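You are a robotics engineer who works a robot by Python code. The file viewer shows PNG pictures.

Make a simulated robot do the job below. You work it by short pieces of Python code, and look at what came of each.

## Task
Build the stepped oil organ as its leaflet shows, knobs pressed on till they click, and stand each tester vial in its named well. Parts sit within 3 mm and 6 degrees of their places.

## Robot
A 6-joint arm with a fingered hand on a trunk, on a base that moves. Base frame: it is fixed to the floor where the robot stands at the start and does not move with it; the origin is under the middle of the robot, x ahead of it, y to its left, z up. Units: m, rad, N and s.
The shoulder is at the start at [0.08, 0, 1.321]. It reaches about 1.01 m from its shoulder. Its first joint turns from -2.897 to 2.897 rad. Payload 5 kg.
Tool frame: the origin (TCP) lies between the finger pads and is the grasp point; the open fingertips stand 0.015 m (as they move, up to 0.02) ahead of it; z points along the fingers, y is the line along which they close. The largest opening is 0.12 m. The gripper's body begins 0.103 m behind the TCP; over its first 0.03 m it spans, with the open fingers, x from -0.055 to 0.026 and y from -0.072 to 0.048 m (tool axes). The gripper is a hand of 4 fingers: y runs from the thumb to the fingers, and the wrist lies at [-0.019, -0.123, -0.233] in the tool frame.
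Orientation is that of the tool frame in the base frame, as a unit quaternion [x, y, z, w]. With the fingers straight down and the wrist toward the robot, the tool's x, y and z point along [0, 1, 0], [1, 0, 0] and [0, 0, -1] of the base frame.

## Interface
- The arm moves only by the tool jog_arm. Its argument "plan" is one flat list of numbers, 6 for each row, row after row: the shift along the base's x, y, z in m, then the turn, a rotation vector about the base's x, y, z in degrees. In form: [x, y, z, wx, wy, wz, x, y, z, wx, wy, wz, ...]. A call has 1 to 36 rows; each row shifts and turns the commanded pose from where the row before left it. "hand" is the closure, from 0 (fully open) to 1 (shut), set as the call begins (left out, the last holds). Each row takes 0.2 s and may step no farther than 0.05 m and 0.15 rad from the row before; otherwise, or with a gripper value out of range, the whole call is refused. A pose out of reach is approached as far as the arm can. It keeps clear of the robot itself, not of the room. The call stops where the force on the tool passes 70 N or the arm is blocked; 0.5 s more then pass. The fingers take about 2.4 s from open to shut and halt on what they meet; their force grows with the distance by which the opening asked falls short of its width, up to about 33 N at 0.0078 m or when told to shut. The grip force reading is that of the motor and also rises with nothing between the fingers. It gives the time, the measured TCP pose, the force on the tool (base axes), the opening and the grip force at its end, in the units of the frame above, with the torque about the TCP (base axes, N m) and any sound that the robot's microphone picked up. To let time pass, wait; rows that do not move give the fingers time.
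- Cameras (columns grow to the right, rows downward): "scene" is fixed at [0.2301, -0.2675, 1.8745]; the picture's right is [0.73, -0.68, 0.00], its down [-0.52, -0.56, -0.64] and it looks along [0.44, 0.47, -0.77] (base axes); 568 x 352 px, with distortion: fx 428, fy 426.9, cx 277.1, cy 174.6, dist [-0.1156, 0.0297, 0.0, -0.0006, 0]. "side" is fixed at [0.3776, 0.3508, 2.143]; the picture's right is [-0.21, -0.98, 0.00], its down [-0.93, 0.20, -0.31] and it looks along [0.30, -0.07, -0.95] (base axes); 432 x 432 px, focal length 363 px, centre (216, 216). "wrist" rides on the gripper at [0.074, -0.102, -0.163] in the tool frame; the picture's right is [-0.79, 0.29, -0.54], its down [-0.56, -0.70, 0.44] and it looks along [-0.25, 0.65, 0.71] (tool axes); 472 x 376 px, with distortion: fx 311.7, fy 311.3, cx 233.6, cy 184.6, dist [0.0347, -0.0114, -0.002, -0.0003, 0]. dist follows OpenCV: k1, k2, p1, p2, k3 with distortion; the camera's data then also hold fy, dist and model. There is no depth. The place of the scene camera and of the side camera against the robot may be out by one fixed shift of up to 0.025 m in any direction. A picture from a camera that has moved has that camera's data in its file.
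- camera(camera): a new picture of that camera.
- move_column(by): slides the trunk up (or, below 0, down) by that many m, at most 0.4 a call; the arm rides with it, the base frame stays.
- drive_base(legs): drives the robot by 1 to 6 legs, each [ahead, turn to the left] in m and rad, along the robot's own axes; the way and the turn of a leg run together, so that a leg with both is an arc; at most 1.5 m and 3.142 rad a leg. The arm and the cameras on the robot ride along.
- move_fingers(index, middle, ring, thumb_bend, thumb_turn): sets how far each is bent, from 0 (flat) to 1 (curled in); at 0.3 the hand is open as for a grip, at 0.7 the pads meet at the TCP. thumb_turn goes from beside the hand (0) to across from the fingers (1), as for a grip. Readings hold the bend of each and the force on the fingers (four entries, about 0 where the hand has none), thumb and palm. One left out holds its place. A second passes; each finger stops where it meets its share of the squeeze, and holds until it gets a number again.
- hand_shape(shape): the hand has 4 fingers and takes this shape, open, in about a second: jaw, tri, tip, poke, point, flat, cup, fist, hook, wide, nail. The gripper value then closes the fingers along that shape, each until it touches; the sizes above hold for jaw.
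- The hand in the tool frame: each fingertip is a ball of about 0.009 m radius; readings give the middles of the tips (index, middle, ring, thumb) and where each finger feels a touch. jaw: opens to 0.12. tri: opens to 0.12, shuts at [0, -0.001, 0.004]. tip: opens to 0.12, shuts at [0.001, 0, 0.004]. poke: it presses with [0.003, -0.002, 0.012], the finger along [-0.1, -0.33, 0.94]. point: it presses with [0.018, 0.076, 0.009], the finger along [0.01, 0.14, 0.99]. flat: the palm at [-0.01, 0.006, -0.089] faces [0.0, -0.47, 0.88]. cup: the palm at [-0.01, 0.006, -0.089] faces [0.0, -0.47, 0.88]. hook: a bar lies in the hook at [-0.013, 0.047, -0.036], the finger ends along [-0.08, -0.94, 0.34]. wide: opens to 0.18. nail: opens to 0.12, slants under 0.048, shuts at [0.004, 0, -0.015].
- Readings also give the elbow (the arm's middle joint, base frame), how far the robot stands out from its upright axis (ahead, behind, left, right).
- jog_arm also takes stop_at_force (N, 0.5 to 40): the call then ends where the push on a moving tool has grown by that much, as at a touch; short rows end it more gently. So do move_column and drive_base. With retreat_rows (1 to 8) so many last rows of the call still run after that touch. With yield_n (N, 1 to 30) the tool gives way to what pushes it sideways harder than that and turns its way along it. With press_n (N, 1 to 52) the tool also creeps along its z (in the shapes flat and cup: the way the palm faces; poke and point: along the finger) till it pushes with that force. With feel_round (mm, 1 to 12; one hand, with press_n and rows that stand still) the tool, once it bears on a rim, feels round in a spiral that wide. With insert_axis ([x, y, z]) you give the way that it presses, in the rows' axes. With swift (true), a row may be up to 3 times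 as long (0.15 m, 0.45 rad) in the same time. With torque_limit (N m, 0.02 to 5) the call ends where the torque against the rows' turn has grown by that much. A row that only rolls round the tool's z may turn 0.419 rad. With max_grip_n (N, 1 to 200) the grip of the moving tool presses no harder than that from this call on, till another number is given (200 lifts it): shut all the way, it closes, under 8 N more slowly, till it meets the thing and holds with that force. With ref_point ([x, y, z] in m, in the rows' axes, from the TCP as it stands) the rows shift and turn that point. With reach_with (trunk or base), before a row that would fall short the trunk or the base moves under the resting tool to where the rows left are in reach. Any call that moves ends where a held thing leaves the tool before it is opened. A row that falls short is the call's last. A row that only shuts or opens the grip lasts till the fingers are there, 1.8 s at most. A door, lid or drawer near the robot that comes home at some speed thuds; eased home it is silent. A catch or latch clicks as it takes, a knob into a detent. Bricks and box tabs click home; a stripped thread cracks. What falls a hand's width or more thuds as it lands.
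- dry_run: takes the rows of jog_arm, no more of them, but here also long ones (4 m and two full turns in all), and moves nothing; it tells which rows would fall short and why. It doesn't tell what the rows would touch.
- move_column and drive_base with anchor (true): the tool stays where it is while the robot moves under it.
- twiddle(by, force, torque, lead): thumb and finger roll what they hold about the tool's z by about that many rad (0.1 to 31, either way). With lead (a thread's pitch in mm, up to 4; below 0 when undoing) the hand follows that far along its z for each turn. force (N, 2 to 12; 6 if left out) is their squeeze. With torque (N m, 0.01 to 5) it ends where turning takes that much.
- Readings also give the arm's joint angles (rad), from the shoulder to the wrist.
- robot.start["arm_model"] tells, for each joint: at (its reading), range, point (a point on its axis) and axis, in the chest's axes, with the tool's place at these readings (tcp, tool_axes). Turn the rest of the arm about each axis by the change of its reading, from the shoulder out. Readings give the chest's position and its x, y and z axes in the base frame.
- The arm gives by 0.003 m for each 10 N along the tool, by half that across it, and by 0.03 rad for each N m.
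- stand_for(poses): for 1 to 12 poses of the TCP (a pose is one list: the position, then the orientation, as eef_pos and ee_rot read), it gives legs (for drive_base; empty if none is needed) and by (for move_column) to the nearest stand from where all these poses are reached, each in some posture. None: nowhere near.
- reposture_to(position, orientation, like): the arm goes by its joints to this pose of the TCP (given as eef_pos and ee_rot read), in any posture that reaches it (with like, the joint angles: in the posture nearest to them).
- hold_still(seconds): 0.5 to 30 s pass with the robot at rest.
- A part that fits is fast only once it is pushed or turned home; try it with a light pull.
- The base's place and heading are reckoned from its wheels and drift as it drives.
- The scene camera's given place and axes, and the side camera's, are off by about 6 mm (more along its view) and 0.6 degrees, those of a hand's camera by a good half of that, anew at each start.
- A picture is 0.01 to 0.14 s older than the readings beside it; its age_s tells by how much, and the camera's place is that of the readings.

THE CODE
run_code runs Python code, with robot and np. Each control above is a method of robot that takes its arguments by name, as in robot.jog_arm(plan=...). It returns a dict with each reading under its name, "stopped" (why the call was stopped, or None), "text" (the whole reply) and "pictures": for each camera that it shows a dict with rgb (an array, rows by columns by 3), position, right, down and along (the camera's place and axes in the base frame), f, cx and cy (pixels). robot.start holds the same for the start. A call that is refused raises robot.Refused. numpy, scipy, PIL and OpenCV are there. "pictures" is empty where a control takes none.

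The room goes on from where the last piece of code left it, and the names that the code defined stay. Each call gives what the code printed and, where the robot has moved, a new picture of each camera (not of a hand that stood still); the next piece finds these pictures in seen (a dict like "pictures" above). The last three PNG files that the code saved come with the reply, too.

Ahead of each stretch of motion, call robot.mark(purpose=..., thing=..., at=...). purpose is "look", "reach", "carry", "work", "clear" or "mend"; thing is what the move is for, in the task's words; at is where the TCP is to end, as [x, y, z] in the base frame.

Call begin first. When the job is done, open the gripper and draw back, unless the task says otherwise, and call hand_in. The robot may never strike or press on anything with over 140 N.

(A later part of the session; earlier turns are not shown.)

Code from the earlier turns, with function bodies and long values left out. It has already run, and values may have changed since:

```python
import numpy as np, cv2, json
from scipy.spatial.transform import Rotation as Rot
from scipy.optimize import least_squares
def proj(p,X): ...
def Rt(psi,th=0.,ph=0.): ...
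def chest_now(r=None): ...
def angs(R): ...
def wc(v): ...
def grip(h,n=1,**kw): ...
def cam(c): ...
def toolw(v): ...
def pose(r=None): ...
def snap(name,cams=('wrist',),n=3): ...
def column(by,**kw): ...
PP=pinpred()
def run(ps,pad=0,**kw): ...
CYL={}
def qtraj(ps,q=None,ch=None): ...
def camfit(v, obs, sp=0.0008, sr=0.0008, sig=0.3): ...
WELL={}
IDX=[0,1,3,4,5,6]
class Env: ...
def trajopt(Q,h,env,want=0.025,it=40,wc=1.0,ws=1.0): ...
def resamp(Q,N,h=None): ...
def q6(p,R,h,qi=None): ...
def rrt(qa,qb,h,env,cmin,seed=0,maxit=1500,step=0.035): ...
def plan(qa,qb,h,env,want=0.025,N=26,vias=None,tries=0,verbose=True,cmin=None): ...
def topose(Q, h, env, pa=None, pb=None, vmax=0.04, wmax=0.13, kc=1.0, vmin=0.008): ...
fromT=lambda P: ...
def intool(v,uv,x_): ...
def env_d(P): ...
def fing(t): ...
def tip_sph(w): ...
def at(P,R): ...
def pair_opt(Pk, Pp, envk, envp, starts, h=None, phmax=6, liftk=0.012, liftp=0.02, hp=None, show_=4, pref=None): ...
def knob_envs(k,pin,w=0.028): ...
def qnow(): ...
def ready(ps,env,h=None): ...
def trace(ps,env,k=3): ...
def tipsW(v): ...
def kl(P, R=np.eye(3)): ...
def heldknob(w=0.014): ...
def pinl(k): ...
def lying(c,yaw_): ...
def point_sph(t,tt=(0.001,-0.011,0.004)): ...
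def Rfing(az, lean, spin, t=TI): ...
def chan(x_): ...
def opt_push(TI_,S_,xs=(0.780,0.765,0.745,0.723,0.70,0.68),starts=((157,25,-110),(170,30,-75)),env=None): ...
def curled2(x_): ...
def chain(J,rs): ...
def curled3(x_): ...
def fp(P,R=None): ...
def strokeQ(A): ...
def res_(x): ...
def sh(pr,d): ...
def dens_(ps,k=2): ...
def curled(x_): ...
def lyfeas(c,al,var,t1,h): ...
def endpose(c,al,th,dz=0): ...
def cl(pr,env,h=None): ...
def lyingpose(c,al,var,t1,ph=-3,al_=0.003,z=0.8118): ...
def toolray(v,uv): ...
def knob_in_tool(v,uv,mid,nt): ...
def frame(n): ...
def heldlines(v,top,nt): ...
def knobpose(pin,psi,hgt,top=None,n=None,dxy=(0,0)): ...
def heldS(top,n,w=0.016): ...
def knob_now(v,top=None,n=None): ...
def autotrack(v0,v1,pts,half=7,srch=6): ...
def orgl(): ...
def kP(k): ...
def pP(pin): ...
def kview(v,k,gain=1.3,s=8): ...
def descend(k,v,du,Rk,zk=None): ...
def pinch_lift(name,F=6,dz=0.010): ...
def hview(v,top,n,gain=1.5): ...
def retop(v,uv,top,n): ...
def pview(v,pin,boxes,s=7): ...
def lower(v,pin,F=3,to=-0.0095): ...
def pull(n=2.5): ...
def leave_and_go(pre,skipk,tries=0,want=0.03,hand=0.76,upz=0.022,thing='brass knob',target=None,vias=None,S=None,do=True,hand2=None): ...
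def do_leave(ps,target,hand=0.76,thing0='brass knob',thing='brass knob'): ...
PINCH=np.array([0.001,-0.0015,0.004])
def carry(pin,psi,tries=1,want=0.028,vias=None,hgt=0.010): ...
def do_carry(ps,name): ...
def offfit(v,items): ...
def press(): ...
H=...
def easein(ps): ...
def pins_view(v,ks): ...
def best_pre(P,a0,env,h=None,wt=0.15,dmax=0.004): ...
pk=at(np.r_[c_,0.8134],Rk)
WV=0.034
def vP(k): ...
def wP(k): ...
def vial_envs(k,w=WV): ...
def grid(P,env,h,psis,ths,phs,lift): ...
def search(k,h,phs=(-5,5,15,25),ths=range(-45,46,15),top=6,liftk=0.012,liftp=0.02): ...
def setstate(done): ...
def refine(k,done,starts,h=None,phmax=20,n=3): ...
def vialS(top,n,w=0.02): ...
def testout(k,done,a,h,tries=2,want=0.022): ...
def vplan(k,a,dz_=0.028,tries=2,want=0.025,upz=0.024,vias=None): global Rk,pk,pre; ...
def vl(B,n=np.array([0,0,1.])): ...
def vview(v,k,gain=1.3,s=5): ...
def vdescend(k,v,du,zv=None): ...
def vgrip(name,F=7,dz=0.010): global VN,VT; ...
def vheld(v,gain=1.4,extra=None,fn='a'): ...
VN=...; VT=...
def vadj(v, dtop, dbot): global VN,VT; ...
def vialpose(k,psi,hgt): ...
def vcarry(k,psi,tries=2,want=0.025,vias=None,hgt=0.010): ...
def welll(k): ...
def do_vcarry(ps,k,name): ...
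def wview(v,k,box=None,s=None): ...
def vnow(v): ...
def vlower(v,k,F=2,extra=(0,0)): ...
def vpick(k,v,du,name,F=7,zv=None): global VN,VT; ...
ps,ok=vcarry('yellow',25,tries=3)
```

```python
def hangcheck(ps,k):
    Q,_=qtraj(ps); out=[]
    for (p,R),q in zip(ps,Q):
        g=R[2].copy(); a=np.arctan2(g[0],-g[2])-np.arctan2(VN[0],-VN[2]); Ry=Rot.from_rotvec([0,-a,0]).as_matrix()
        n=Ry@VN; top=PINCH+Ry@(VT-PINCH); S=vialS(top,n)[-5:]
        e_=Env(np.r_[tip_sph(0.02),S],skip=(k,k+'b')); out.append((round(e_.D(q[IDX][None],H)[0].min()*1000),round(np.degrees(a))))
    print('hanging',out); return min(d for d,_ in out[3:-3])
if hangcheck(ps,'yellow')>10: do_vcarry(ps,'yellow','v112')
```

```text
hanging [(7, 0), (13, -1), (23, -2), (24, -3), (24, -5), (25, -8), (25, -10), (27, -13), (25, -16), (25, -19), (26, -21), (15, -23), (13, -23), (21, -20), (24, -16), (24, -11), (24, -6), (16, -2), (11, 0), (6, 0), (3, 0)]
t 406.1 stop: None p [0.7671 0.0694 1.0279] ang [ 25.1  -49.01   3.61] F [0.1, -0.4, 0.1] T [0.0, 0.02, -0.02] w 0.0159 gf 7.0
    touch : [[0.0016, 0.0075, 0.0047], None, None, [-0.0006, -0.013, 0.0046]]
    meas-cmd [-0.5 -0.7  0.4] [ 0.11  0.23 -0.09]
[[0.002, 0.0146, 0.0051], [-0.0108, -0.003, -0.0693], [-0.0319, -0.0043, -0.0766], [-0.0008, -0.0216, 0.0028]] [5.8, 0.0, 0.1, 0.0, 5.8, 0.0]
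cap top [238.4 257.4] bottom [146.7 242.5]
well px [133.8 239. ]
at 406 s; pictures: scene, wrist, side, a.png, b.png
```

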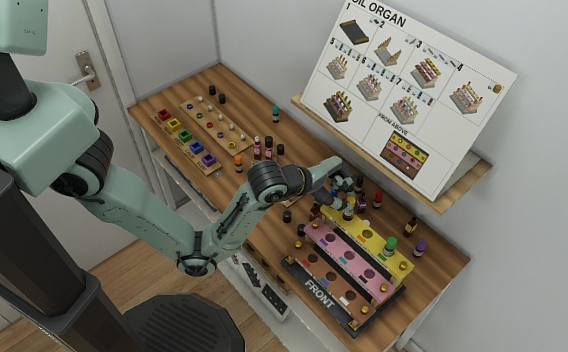

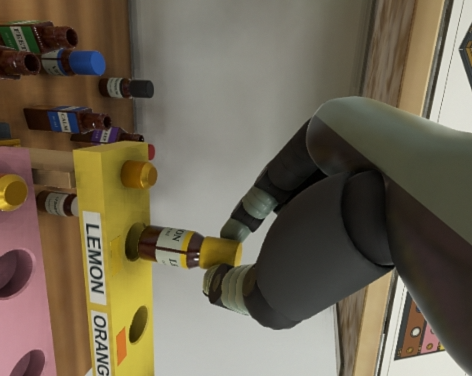

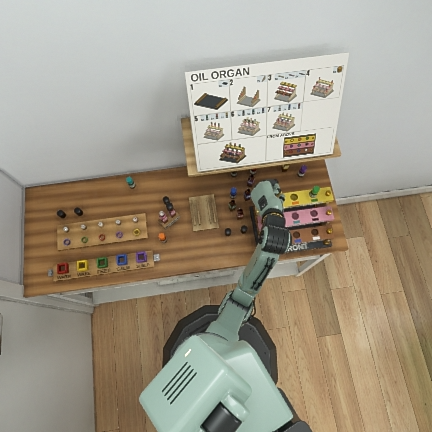

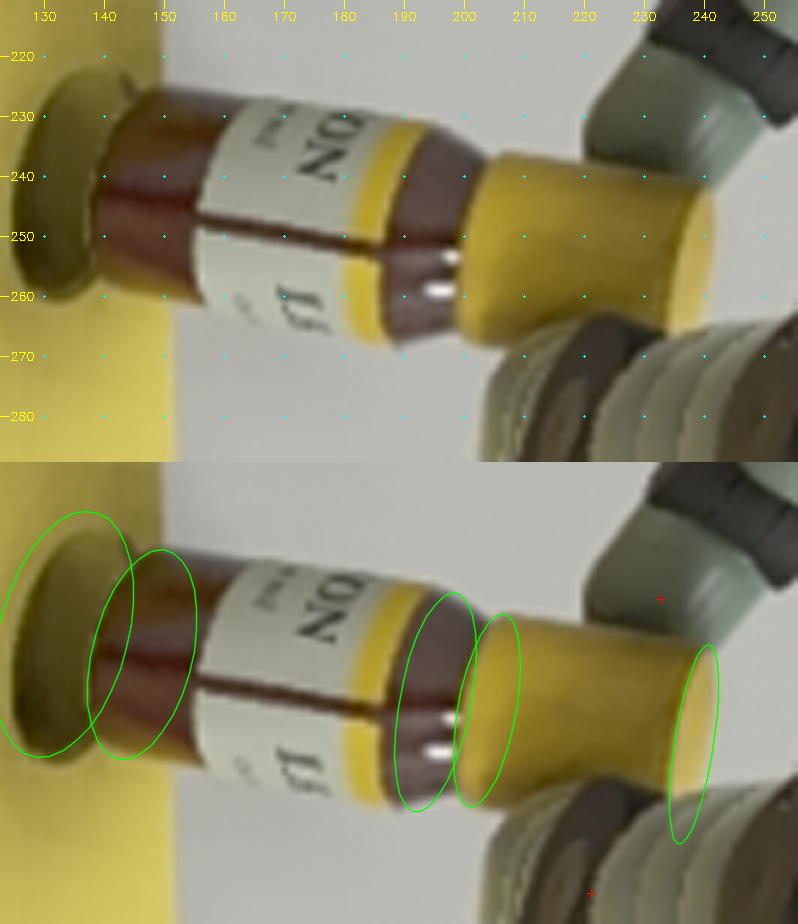

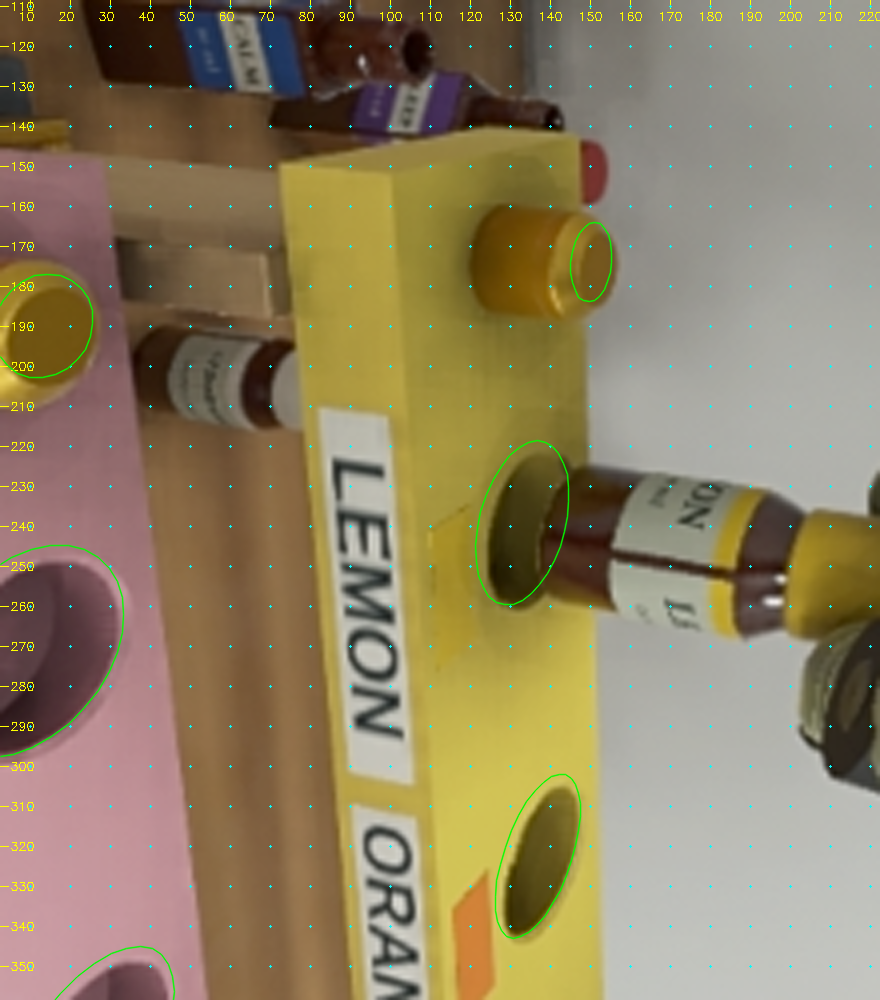

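```python
c0=wc('v112'); act={k:proj(c0,WELL[k])[0]+d for k,d in (('yellow',[2.0,1.9]),('orange',[0.9,1.3]),('purple',[0.3,1.0]))}
for k in ('yellow','orange'): WELL[k]=WELL[k]+[0.0012,0.0003,0]
camfit('v112',[(WELL[k],u_) for k,u_ in act.items()]+[(PP[k]+[0,0,0.0075],proj(c0,PP[k]+[0,0,0.0075])[0]+d) for k,d in (('L3',[0.8,0.7]),('L2',[1.0,1.0]))],sp=0.001,sr=0.002,sig=0.4)
print(proj(cam('v112'),WELL['yellow'])[0]-act['yellow'])
vadj('v112',[-0.7,0],[0.2,-0.4])
r,hg=vlower('v112','yellow')
o=snap('v113',('wrist',),4); vheld('v113',extra=welll('yellow'))
```

```text
v112 off [ 0.3 -0.2 -0.9 -0.3  0.9  5. ] res [-0.4 -1.6  0.3 -0.8 -0.   0.5  0.3  0.6 -0.2  0.1]
[-0.3652 -1.5673]
VT [-0.0052 -0.0023 -0.0001] VN [-0.758  0.038 -0.651]
offset [-1.  -0.1  9.5] tilt [ 0.  -0.3]
t 408.4 stop: stopped in row 9: the force on the tool changed by as much as was asked; the commanded pose now lies on the row's line, as far along as the tool got p [0.7694 0.0702 1.0057] ang [ 25.19 -49.11   3.52] F [0.2, 0.1, 1.4] T [0.01, 0.01, -0.01] w 0.0156 gf 7.4
    touch : [[0.0026, 0.0083, 0.0042], None, None, [0.0003, -0.0141, 0.0032]]
    meas-cmd [0. 0. 0.] [0. 0. 0.]
[[0.0022, 0.0153, 0.0048], [-0.0108, -0.003, -0.0693], [-0.0319, -0.0043, -0.0766], [-0.0008, -0.0216, 0.0028]] [6.2, 0.1, 0.1, 0.1, 6.1, 0.0] hgt -12.6
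cap top [238.4 257.5] bottom [146.9 242.1]
at 408 s; pictures: scene, wrist, side, a.png
```

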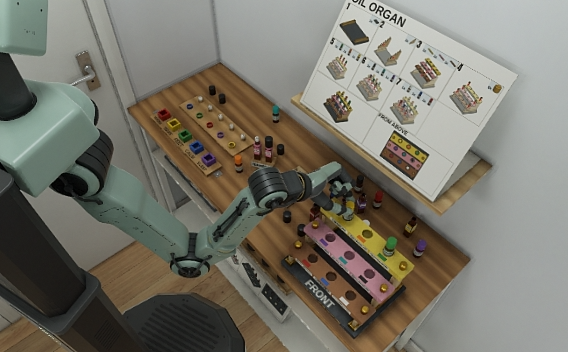

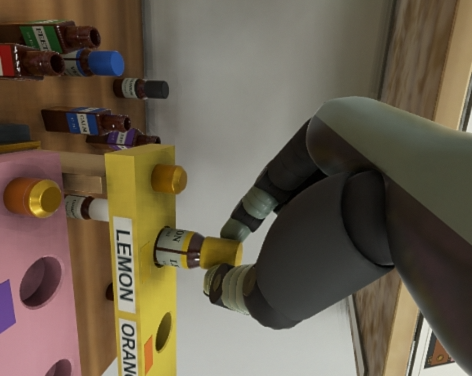

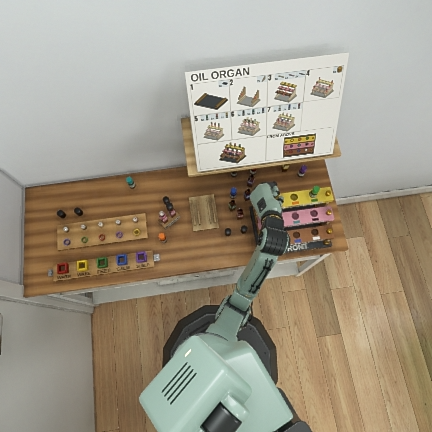

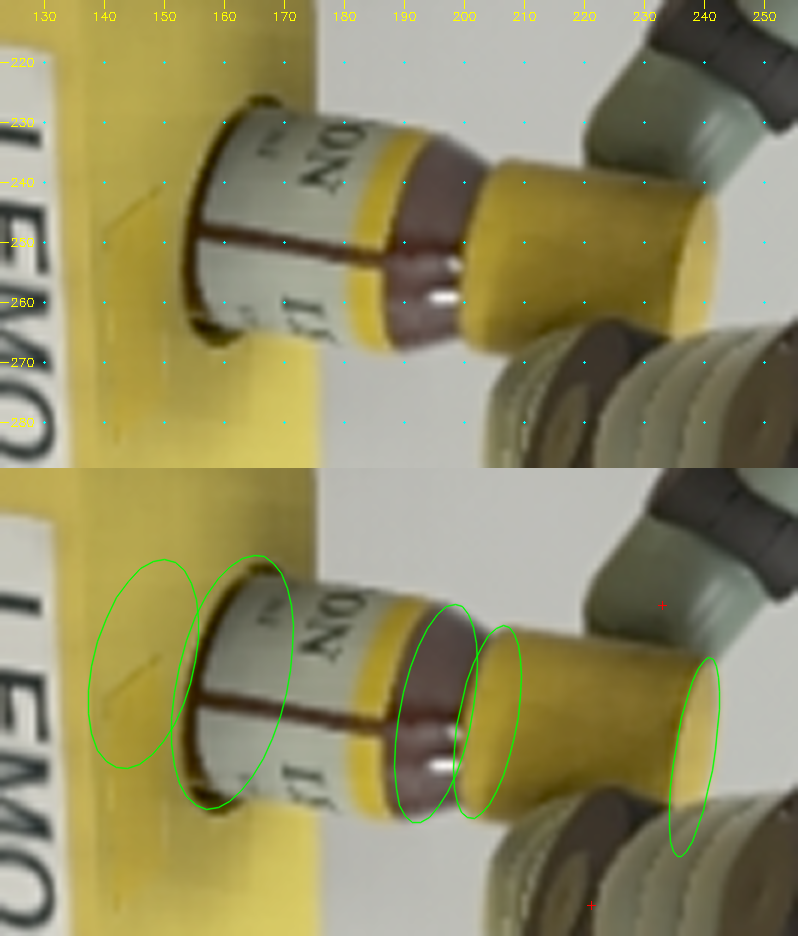

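```python
DONE=['green','yellow']; setstate(DONE)
p,R=pose(); eA=Env(tip_sph(WV)); print([(d,eA.rep(q6(p+[0,0,d],R,H+d)[None],H+d,2)) for d in (0.03,0.05)])
res=search('orange',1.32,phs=(4,),top=10,ths=range(-50,51,10))
o_=refine('purple',['green','yellow','orange'],[(-16.7,17,3.3,-90.7)],h=1.32,phmax=8,n=1)
o_=refine('purple',['green','yellow','orange'],[(-16.7,17,3.3,-90.7)],h=1.30,phmax=8,n=1); setstate(DONE)
```

```text
[(0.03, [(13.6, 'yellow', 0, 6), (25.2, 'leaflet', 0, 21)]), (0.05, [(18.8, 'leaflet', 0, 17), (32.2, 'yellow', 0, 6)])]
orange 1.32 [(21.3, -60.0, 10.0, 4.0, -60.0, 23.0, 21.7), (19.6, 90.0, -30.0, 4.0, 30.0, 29.7, 20.0), (18.8, 30.0, -50.0, 4.0, 15.0, 25.0, 19.2), (18.3, 75.0, -40.0, 4.0, 15.0, 38.4, 18.7), (16.1, -75.0, 20.0, 4.0, -60.0, 31.8, 16.5), (13.8, 90.0, -20.0, 4.0, 45.0, 20.8, 14.2), (12.9, -75.0, 30.0, 4.0, -75.0, 32.1, 13.3), (10.4, -90.0, 50.0, 4.0, -90.0, 31.1, 10.8), (9.9, -90.0, 40.0, 4.0, -75.0, 33.9, 10.3), (5.2, 90.0, -10.0, 4.0, 0.0, 12.7, 5.6)]
purple ['yellow', 'orange'] 1.32
   (np.float64(20.8), [-16.6, 16.8, 3.4, -90.7], 1.32, np.float64(25.0), np.float64(17.5), [(25.0, 'k1', 0, 35), (25.0, 'green', 0, 37)], [(17.5, 'yelsh', 0, 0), (19.9, 'k2', 0, 6)])
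purple ['yellow', 'orange'] 1.3
   (np.float64(20.7), [-17.5, 18.9, 2.7, -91.0], 1.3, np.float64(25.0), np.float64(17.5), [(25.0, 'green', 0, 37), (25.1, 'k1', 0, 35)], [(17.5, 'yelsh', 0, 6), (20.1, 'k2', 0, 6)])
at 408 s; pictures: none, as the robot has not moved
```

```python
o_=refine('orange',DONE,[(35,-48,4,18)],h=1.32,phmax=6,n=1); setstate(DONE)
a=o_[0][1]; Rk=Rt(*a[:3]); pk=at(vP('orange'),Rk); pre=(pk[0]+[0,0,0.028],Rk); H2=H+0.045
p,R=pose(); up=(p+[0,0,0.045],R)
Q=plan(q6(*up,H2,qnow()),q6(*pre,H2),H2,eA,want=0.03,tries=1); ps=topose(Q,H2,eA,up,pre)
print([round(cl(x,eA,H2)) for x in ps]); [print(np.round(x[0],3),angs(x[1])) for x in ps[::3]]
```

```text
orange ['green', 'yellow'] 1.32
   (np.float64(28.4), [29.2, -41.3, 5.8, 17.6], 1.32, np.float64(24.9), np.float64(24.9), [(25.0, 'sw', 1, 0), (39.3, 'stand', 0, 0)], [(24.9, 'yellow', 0, 4), (24.9, 'leaflet', 1, 22)])
   init 2 cost 0.2264 min 11.6
   init 37 cost 0.2261 min 11.6
   [(11.6, 'orange', 99, 6), (20.3, 'leaflet', 0, 17), (25.0, 'sw', 99, 0), (26.8, 'yellow', 2, 6), (34.9, 'orangeb', 99, 6)]
[26, 29, 40, 45, 47, 51, 58, 67, 60, 48, 36, 29, 28, 26, 18, 12]
[0.764 0.079 1.049] [ 25.94 -48.96   2.2 ]
[0.751 0.161 1.022] [ 29.71 -45.93  -3.64]
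[0.756 0.271 0.981] [ 32.56 -42.16  -4.63]
[0.747 0.384 0.949] [ 34.34 -40.47  -1.68]
[0.735 0.469 0.919] [ 31.61 -40.42   4.31]
[0.746 0.486 0.89 ] [ 29.2 -41.3   5.8]
at 408 s; pictures: none, as the robot has not moved
```

```python
robot.mark(purpose='clear',thing='yellow tester vial',at=[float(x) for x in up[0]])
r=grip(0.715,1); assert r['gripper_width']>0.028 and max(r['finger forces'])<1
r=column(0.045); chest,yaw=chest_now(); H=chest[2]
robot.mark(purpose='reach',thing='orange tester vial',at=[float(x) for x in pk[0]])
if ready(ps,eA):
    r=run(ps,pad=1); o=snap('v114',('wrist',),4); u=vview('v114','orange')
```

```text
t 410.1 stop: None p [0.7696 0.0699 1.0055] ang [ 25.2  -49.1    3.51] F [0.7, 0.2, 0.3] T [0.01, 0.03, 0.03] w 0.0354 gf 0.1
    mean force : [0.08, 0.01, 0.31]
   ff [0.0, 0.0, 0.1, 0.0, 0.0, 0.0] tips [[-0.0002, 0.0256, 0.0047], [-0.0126, -0.0036, -0.0584], [-0.0328, -0.008, -0.0658], [0.0002, -0.0268, 0.004]]
t 411.2 stop: None p [0.7704 0.0701 1.0499] ang [ 25.29 -49.04   3.53] F [-0.1, 0.7, 0.5] T [0.02, 0.01, -0.03] w 0.0354 gf 0.0
    meas-cmd [ 0.9 -0.1 -0.8] [0.2327, 0.3685, 1.3162]
rows 16 ik 0.0000 dry True [(11.6, 'orange', 63, 6), (20.3, 'leaflet', 0, 17), (25.0, 'sw', 63, 0), (26.8, 'yellow', 2, 6)]
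t 414.7 stop: None p [0.7448 0.4853 0.8894] ang [ 29.33 -41.68   5.85] F [-0.4, 0.0, 0.7] T [0.01, -0.01, 0.04] w 0.0354 gf 0.2
    meas-cmd [-1.3 -0.4 -0.3] [-0.31 -0.22  0.16]
cap top [199.8 250.5] bottom [117.8 246. ]
at 415 s; pictures: scene, wrist, side, a.png
```

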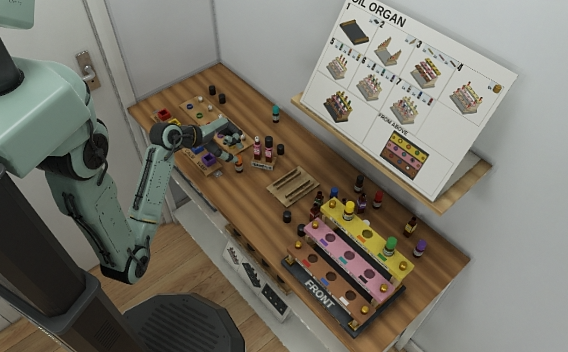

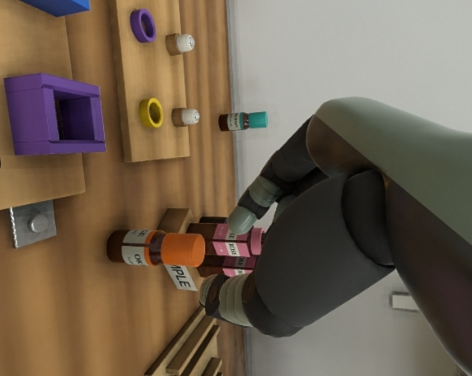

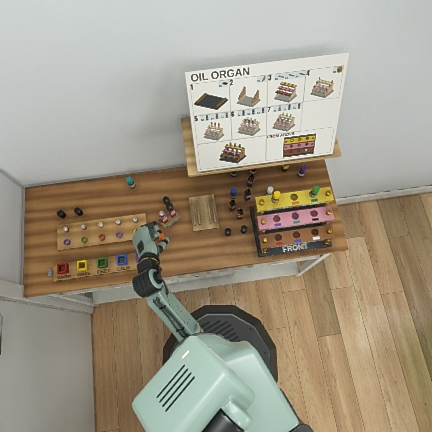

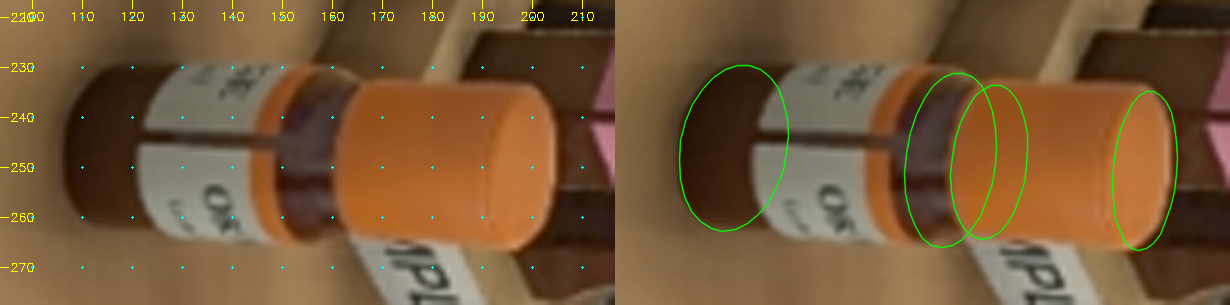

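```python
r=vpick('orange','v114',[-0.9,-0.8],'v115')
```

```text
shift [-0.1  0.5 -0.4]
t 416.1 stop: None p [0.7465 0.4861 0.8622] ang [ 29.16 -41.75   6.01] F [0.1, 0.3, -1.0] T [-0.01, 0.02, 0.03] w 0.0354 gf 0.0
    meas-cmd [-0.8 -0.5  0.1] [-0.31 -0.36  0.1 ]
[[-0.0002, 0.0256, 0.0047], [-0.012, -0.0039, -0.0562], [-0.0328, -0.008, -0.0658], [0.0002, -0.0268, 0.004]] [0.0, 0.0, 0.0, 0.1, 0.2, 0.0]
t 417.8 stop: None p [0.7466 0.4862 0.8621] ang [ 29.17 -41.7    6.01] F [-0.7, 0.1, -0.3] T [0.04, -0.03, 0.04] w 0.0193 gf 7.0
    mean force : [0.03, 0.12, 0.22]
    touch : [[0.0016, 0.0125, 0.0028], None, None, [0.0017, -0.009, 0.003]]
    meas-cmd [-0.7 -0.4  0. ] [-0.27 -0.33  0.11]
[[0.0011, 0.0186, 0.0051], [-0.011, -0.004, -0.063], [-0.0324, -0.0077, -0.0723], [0.0, -0.0169, 0.0032]] [6.0, 0.0, 0.0, 0.0, 5.9, 0.0]
t 418.7 stop: None p [0.7458 0.4852 0.8737] ang [ 29.27 -41.59   5.97] F [0.6, 0.4, 0.1] T [-0.02, -0.01, 0.02] w 0.0193 gf 6.7
    touch : [[0.0026, 0.0118, 0.0024], None, None, [0.0025, -0.0091, 0.0038]]
    meas-cmd [-1.6 -1.4  1.6] [-0.19 -0.25  0.18]
[[0.0011, 0.0186, 0.0051], [-0.0108, -0.0034, -0.069], [-0.0332, -0.005, -0.0784], [0.0, -0.0169, 0.0032]] [6.0, 0.0, 0.0, 0.0, 5.8, 0.0]
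[-0.0035 -0.0015 -0.0016] [-0.6652  0.0781 -0.7426]
cap top [237.9 254.5] bottom [148.8 249.4]
at 419 s; pictures: scene, wrist, side, a.png
```

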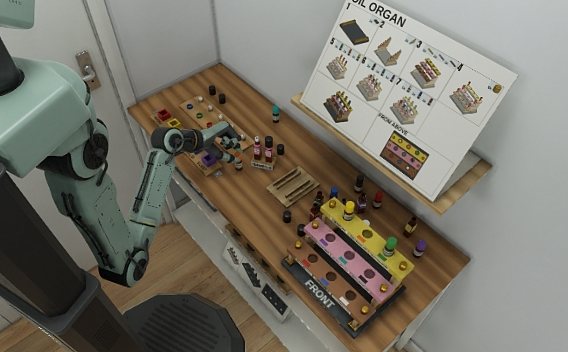

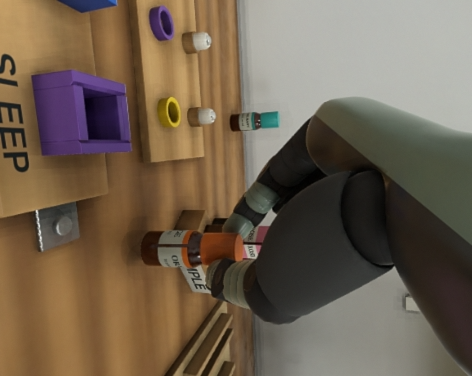

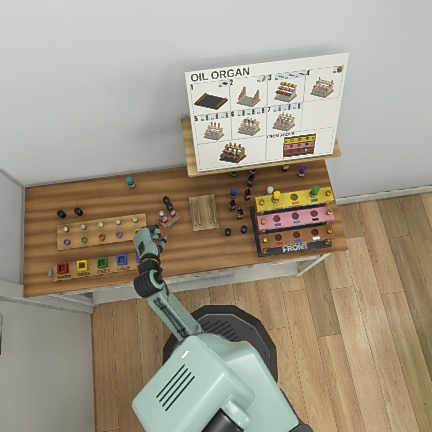

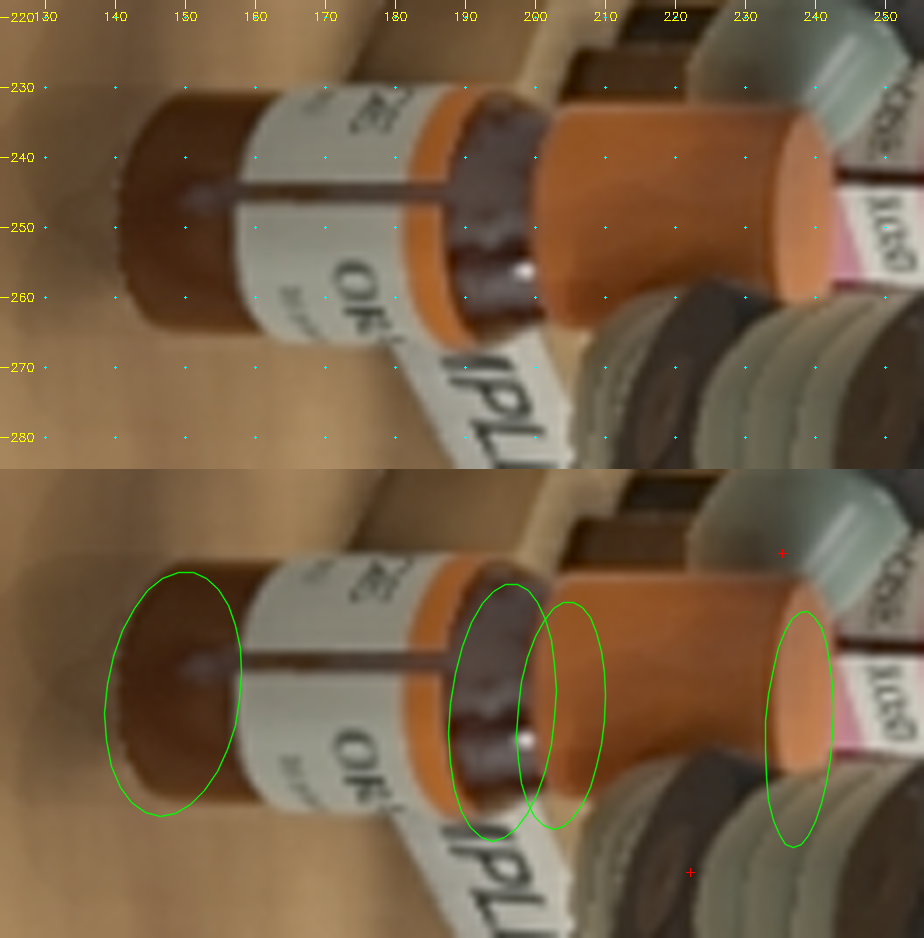

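```python
def vadj(v,dtop,dbot,sy=0.003):
    global VT,VN
    cm=cam(v); p,R=toolw(v); ey=np.array([0,1.,0])-VN*VN[1]; ey/=np.linalg.norm(ey); ex=np.cross(ey,VN)
    T0,B0=VT.copy(),VT-VN*0.0655; ut=proj(cm,p+R@T0)[0]+dtop; ub=proj(cm,p+R@B0)[0]+(dbot if dbot is not None else 0)
    def ends(x): return T0+ey*x[0]+ex*x[1]+VN*x[4],B0+ey*x[2]+ex*x[3]+VN*x[4]
    def f(x):
        T,B=ends(x); return np.r_[(proj(cm,p+R@T)[0]-ut)/0.4,((proj(cm,p+R@B)[0]-ub)/0.4 if dbot is not None else [0,0]),x[0]/sy,x[1]/0.0008,(x[2]-x[0]*0.6)/0.002,(x[3]-x[1])/0.0015,x[4]/0.0008]
    s=least_squares(f,np.zeros(5),x_scale=0.001); T,B=ends(s.x); VN=(T-B)/np.linalg.norm(T-B); VT=T; print('moved',np.round(s.x*1000,1),'res',np.round(s.fun[:4]*0.4,1),'VT',np.round(VT,4),'VN',np.round(VN,3))
vadj('v115',[0.6,-4.6],[1.6,-1.7])
ps,ok=vcarry('orange',17,tries=1,want=0.03); print(ok)
```

```text
moved [ 3.4 -0.1  2.1  1.  -0.2] res [ 0.1  0.1 -0.1 -0. ] VT [-0.0031  0.0019 -0.0013] VN [-0.652  0.097 -0.752]
place [np.float64(25.0), np.float64(29.2), np.float64(23.0)]
   init 2 cost 0.8059 min 3.8
   init 80 cost 0.8051 min 3.8
   [(3.8, 'table', 0, 40), (12.0, 'yelsh', 99, 40), (23.0, 'leaflet', 99, 21), (24.5, 'stand', 0, 40), (25.5, 'sw', 0, 17)]
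rows 29 ik 0.0000 dry True [(3.8, 'table', 0, 40), (4.0, 'yelsh', 115, 40), (23.3, 'leaflet', 114, 21), (24.5, 'stand', 0, 40)]
   0 [0.748 0.487 0.876] [ 29.14 -40.62   6.06] 7
   3 [0.751 0.492 0.903] [ 29.23 -35.55   8.01] 28
   6 [0.761 0.485 0.963] [ 31.19 -21.9   12.27] 30
   9 [0.771 0.417 1.009] [ 34.09 -16.52  14.21] 40
   12 [0.771 0.32  1.04 ] [ 33.87 -23.86  13.58] 30
   15 [0.766 0.233 1.067] [ 30.53 -33.13  12.53] 30
   18 [0.758 0.137 1.097] [ 24.57 -43.48  11.4 ] 35
   21 [0.749 0.054 1.103] [ 19.58 -48.65   9.51] 27
   24 [0.757 0.007 1.053] [ 17.43 -42.8    7.56] 27
   27 [ 0.763 -0.001  1.031] [ 17.   -40.67   7.34] 7
   28 [ 0.763 -0.001  1.028] [ 17.   -40.67   7.34] 4
max tilt 25.1
True
at 419 s; pictures: scene, wrist, side
```

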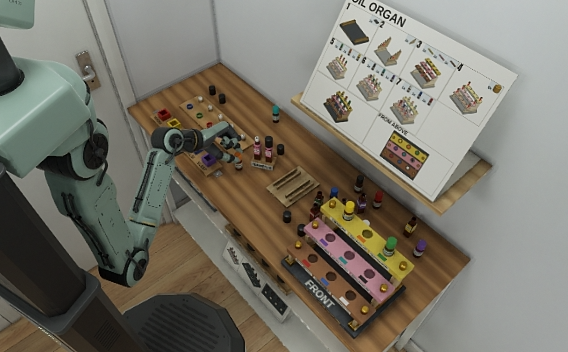

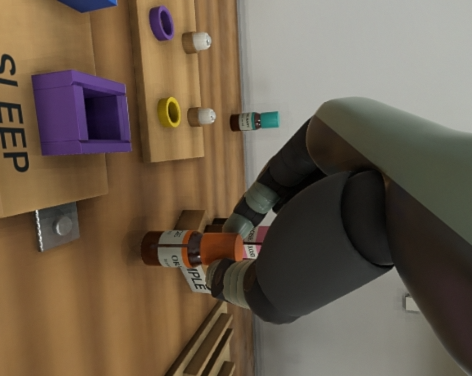

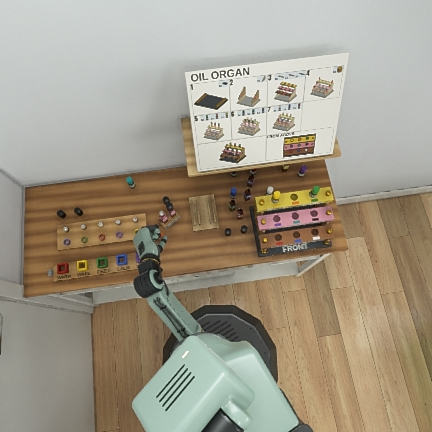

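```python
if hangcheck(ps,'orange')>10: do_vcarry(ps,'orange','v116')
```

```text
hanging [(7, 0), (14, 1), (24, 3), (28, 5), (28, 8), (27, 13), (19, 19), (10, 23), (17, 24), (35, 24), (45, 22), (31, 19), (30, 16), (28, 13), (29, 10), (30, 7), (32, 4), (35, 0), (35, -3), (36, -6), (29, -8), (26, -8), (24, -7), (29, -4), (27, -2), (18, -1), (12, 0), (7, 0), (4, 0)]
at 419 s; pictures: none, as the robot has not moved
```

```python
do_vcarry(ps,'orange','v116')
```

```text
t 424.8 stop: None p [ 0.7621 -0.002   1.0279] ang [ 16.88 -40.98   7.58] F [0.1, 0.4, -0.3] T [0.0, 0.01, 0.02] w 0.0193 gf 7.2
    touch : [[0.0017, 0.0117, 0.004], None, None, [0.0016, -0.0091, 0.0025]]
    meas-cmd [-0.6 -1.3 -0.2] [-0.24 -0.27  0.03]
[[0.0011, 0.0186, 0.0051], [-0.0108, -0.0034, -0.069], [-0.0332, -0.005, -0.0784], [0.0017, -0.017, 0.0025]] [5.5, 0.1, 0.2, 0.1, 5.5, 0.1]
cap top [238.6 250. ] bottom [150.3 247.7]
well px [138.  245.3]
at 425 s; pictures: scene, wrist, side, a.png, b.png
```

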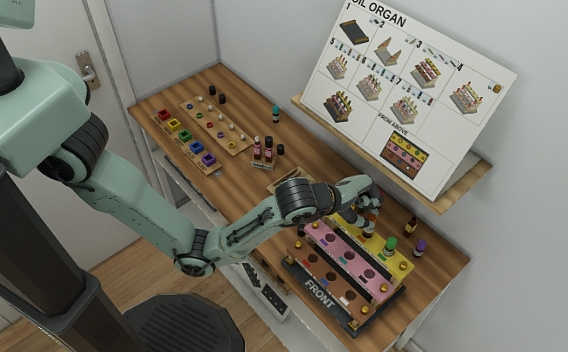

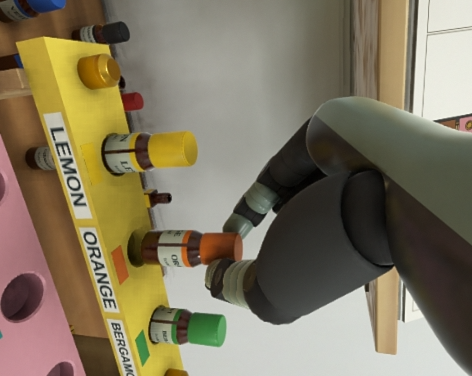

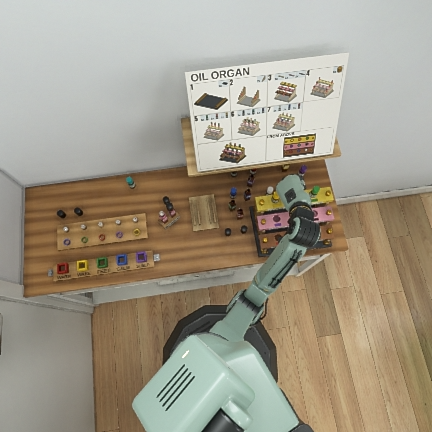

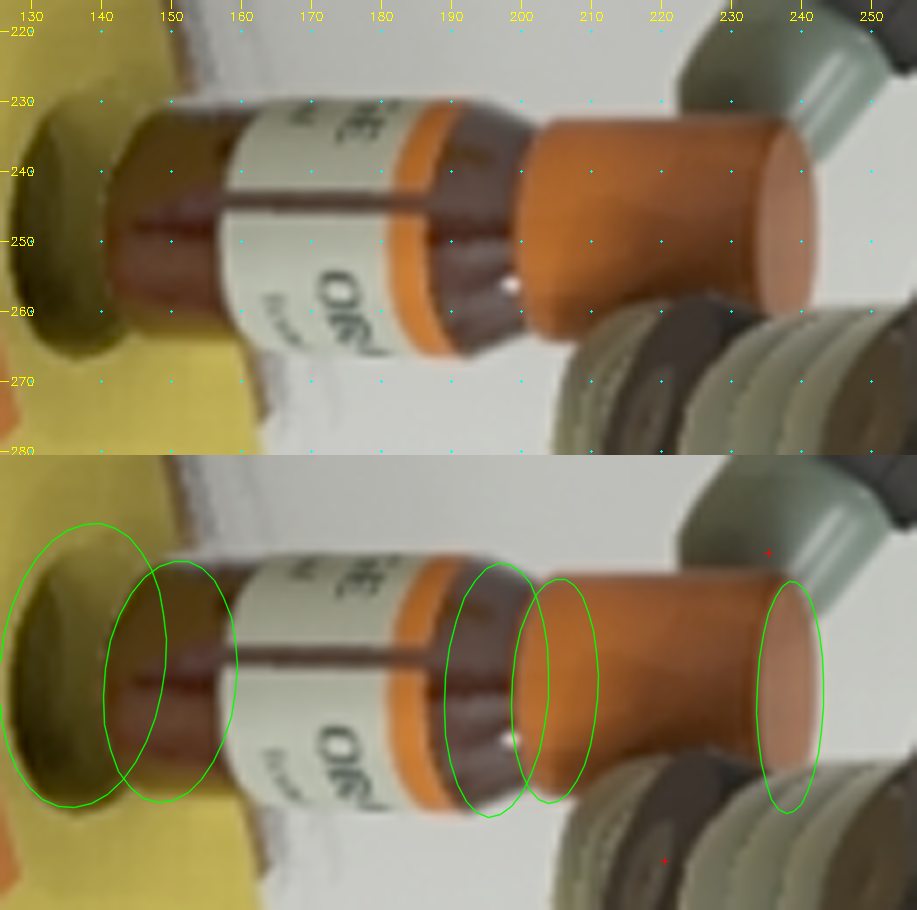

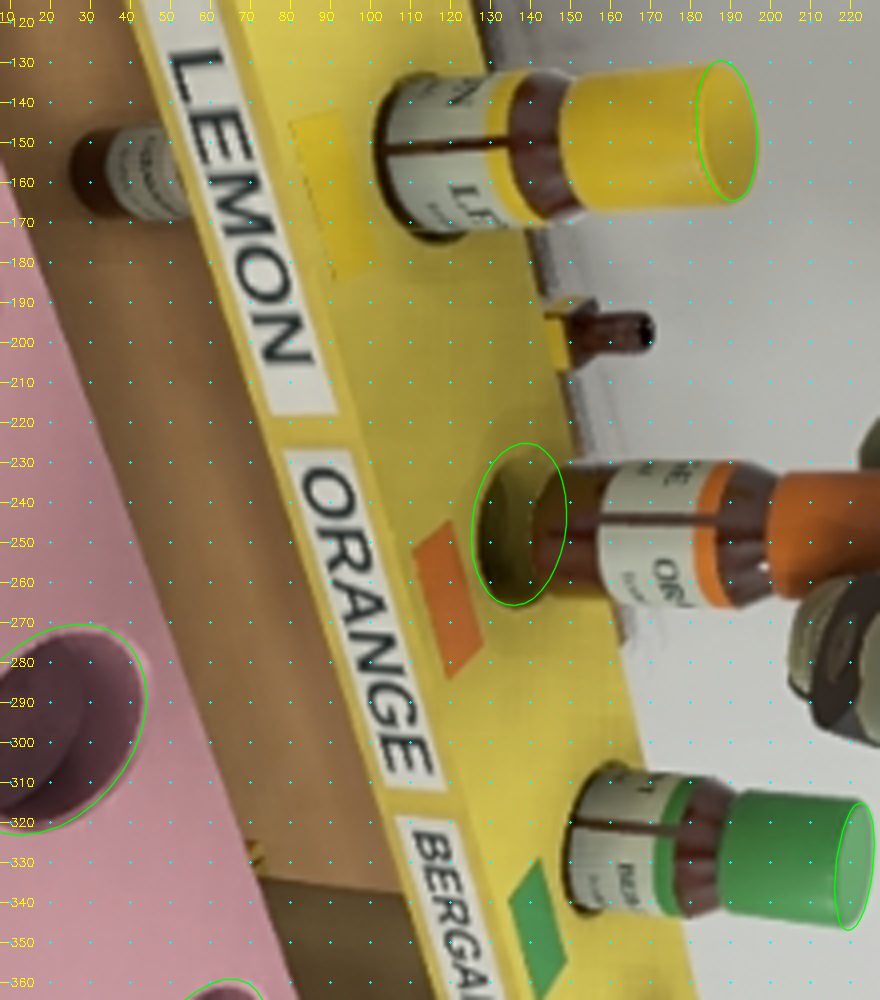

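```python
offfit('v116',[(WELL['orange'],[0.3,1.5])]*3+[(WELL['teal'],[0,0.3]),(WELL['yellow']+[0,0,0.0535],[0,0.5])])
vadj('v116',[-0.7,-0.8],[0,-0.9],sy=0.0015)
r,hg=vlower('v116','orange')
o=snap('v117',('wrist',),4); vheld('v117',extra=welll('orange'))
```

```text
v116 off [ 0.3  0.2 -0.   0.8  0.6  1.7] res [-0.1 -0.5 -0.1 -0.5 -0.1 -0.5  0.   0.9  0.2  0.5]
moved [ 0.4 -0.2  0.8  0.1 -0.4] res [ 0.1  0.  -0.   0. ] VT [-0.0027  0.0023 -0.001 ] VN [-0.649  0.091 -0.756]
offset [ 0.9 -0.8  9.1] tilt [-0.6  0.3]
t 427.4 stop: stopped in row 9: the force on the tool changed by as much as was asked; the commanded pose now lies on the row's line, as far along as the tool got p [ 0.7634 -0.0003  1.0072] ang [ 17.12 -40.49   7.36] F [-0.6, 0.1, 1.2] T [0.0, -0.03, 0.01] w 0.0193 gf 6.9
    touch : [[0.0024, 0.0124, 0.0039], None, None, [0.0017, -0.0092, 0.0033]]
    meas-cmd [0. 0. 0.] [0. 0. 0.]
[[0.0011, 0.0186, 0.0051], [-0.0108, -0.0034, -0.069], [-0.0332, -0.005, -0.0784], [-0.0007, -0.0173, 0.0031]] [5.6, 0.0, 0.1, 0.1, 5.5, 0.0] hgt -11.6
cap top [238.  249.2] bottom [150.3 246.8]
at 427 s; pictures: scene, wrist, side, a.png
```

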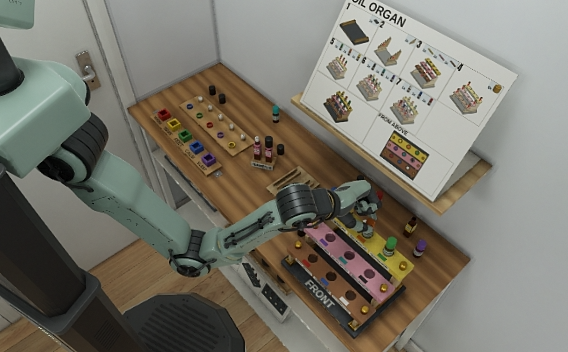

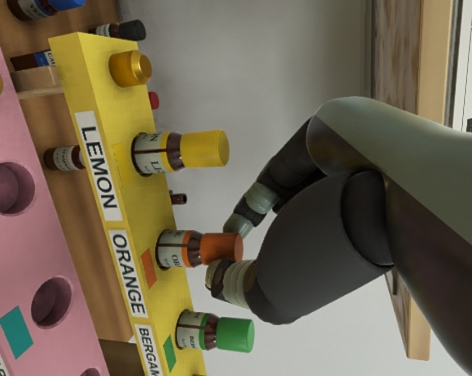

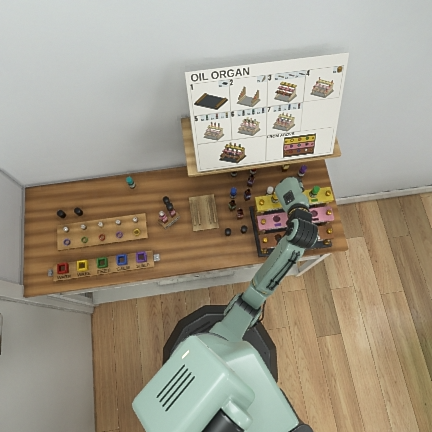

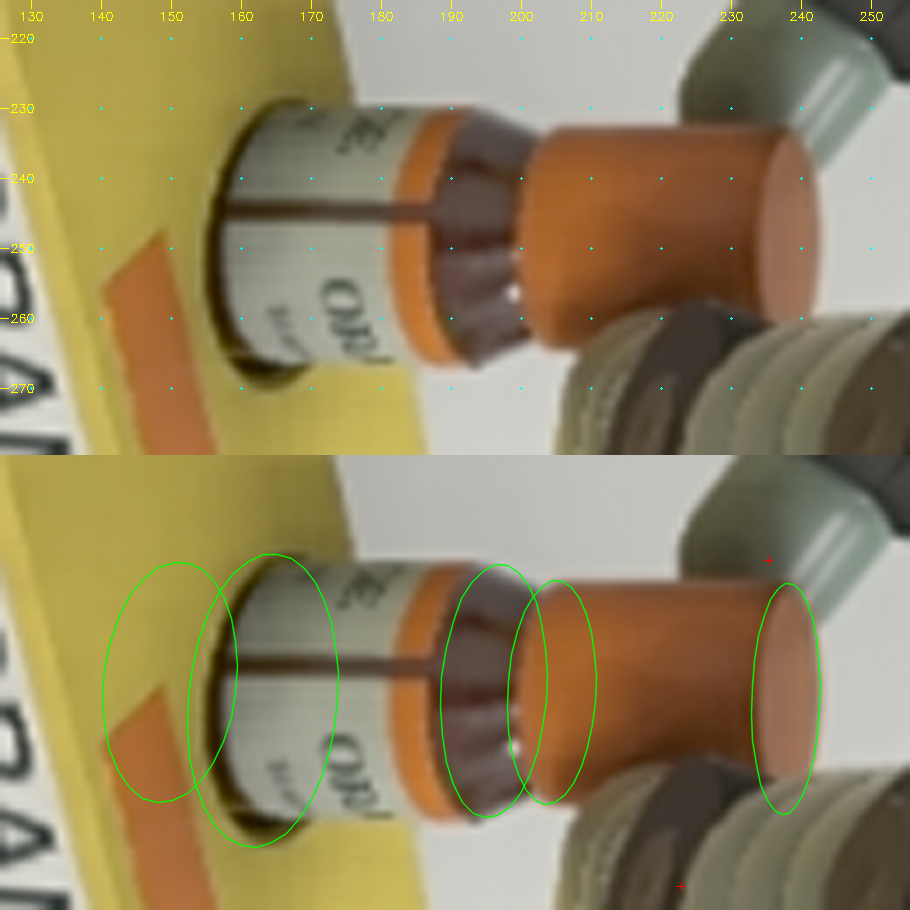

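```python
DONE=['green','yellow','orange']
setstate(DONE+['purple','black']); res=search('teal',H,phs=(4,),top=6,ths=range(-50,51,10))
setstate(DONE)
ps,ok=vplan('purple',(-16.6,16.8,3.4),tries=3,upz=0.026); print(ok, np.round(q6(*pk,H),2)); print(Env(tip_sph(WV),skip=('purple','purpleb')).rep(q6(*pk,H)[None],H,8))
```

```text
teal 1.3162 [(10.5, -90.0, 30.0, 4.0, -75.0, 44.1, 10.9), (10.4, -75.0, 20.0, 4.0, -75.0, 36.8, 10.8), (10.4, -90.0, 50.0, 4.0, -90.0, 44.0, 10.8), (10.2, -75.0, 10.0, 4.0, -75.0, 32.6, 10.6), (9.8, -60.0, 0.0, 4.0, -75.0, 14.2, 10.2), (9.8, -90.0, 40.0, 4.0, -75.0, 44.2, 10.2)]
[np.float64(25.0), np.float64(26.2), np.float64(22.0), np.float64(19.2)] to vial 12.0
   init 2 cost 3.9229 min 6.7
   init 56 cost 0.1431 min 12.0
   init 50 cost 0.1430 min 12.0
   init 64 cost 0.1431 min 12.0
   [(12.0, 'orange', 0, 6), (12.0, 'purple', 99, 6), (19.2, 'leaflet', 99, 54), (23.3, 'yelsh', 68, 8), (23.6, 'green', 14, 6)]
rows 24 ik 0.0000 dry True [(4.0, 'orange', 0, 0), (11.3, 'orangeb', 0, 6), (11.9, 'purple', 95, 6), (19.0, 'leaflet', 95, 54)]
   0 [ 0.763 -0.     1.007] [ 17.12 -40.49   7.36] 4
   3 [ 0.763 -0.     1.028] [ 17.12 -40.49   7.36] 8
   6 [ 0.76  -0.032  1.046] [ 12.09 -39.45  10.89] 24
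   9 [ 0.756 -0.093  1.042] [  5.21 -33.93  14.52] 26
   12 [ 0.763 -0.147  1.01 ] [  0.13 -24.81  16.12] 24
   15 [ 0.802 -0.174  0.98 ] [ -3.96 -13.28  16.04] 26
   18 [ 0.858 -0.156  0.945] [-8.3   2.06 11.86] 27
   21 [ 0.897 -0.113  0.901] [-14.72  14.77   5.02] 25
   23 [ 0.906 -0.103  0.89 ] [-16.6  16.8   3.4] 12
True [ 1.21  0.97  0.57  0.65 -1.12 -0.65]
[(25.0, 'green', 0, 37), (25.0, 'k1', 0, 35), (27.5, 'yelsh', 0, 34), (32.6, 'leaflet', 0, 49), (33.7, 'sideR3', 0, 34), (34.8, 'pinR3', 0, 35), (35.0, 'orange', 0, 37), (40.8, 'greenb', 0, 35)]
at 427 s; pictures: scene, wrist, side
```

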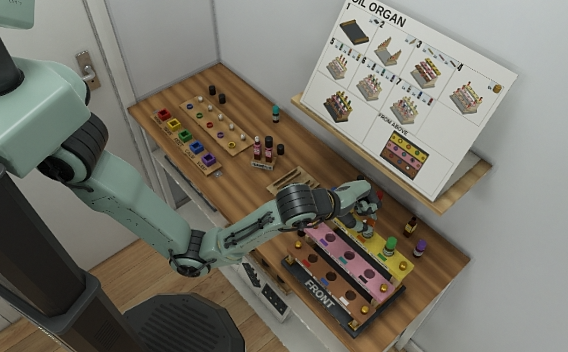

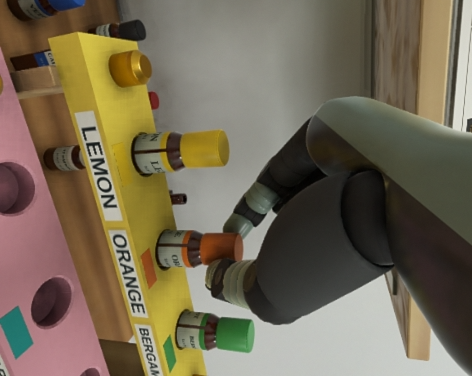

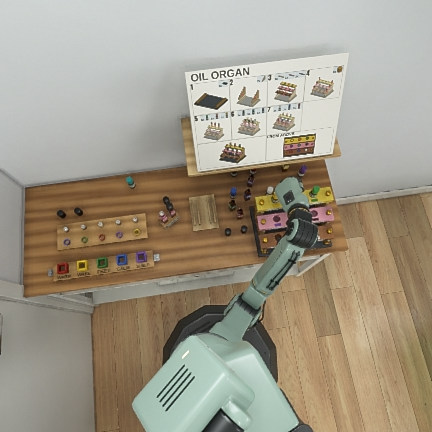

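```python
r=do_leave(ps,pk[0],hand=0.715,thing0='orange tester vial',thing='purple tester vial'); o=snap('v118',('wrist',),4); u=vview('v118','purple')
```

```text
t 429.5 stop: None p [ 0.7617 -0.0011  1.0273] ang [ 17.17 -40.51   7.16] F [-0.2, -0.1, 0.3] T [-0.03, -0.07, -0.03] w 0.0346 gf 0.0
    meas-cmd [-1.7 -0.7 -0.7] [-0.06  0.14 -0.08]
t 433.8 stop: None p [ 0.9049 -0.1025  0.8889] ang [-16.34  16.92   2.89] F [0.4, -0.2, 0.0] T [0.01, -0.03, 0.02] w 0.0346 gf 0.1
    meas-cmd [-0.8  0.1 -0.7] [0.25 0.43 0.41]
cap top [219.5 265.7] bottom [198.4 299.8]
at 434 s; pictures: scene, wrist, side, a.png
```

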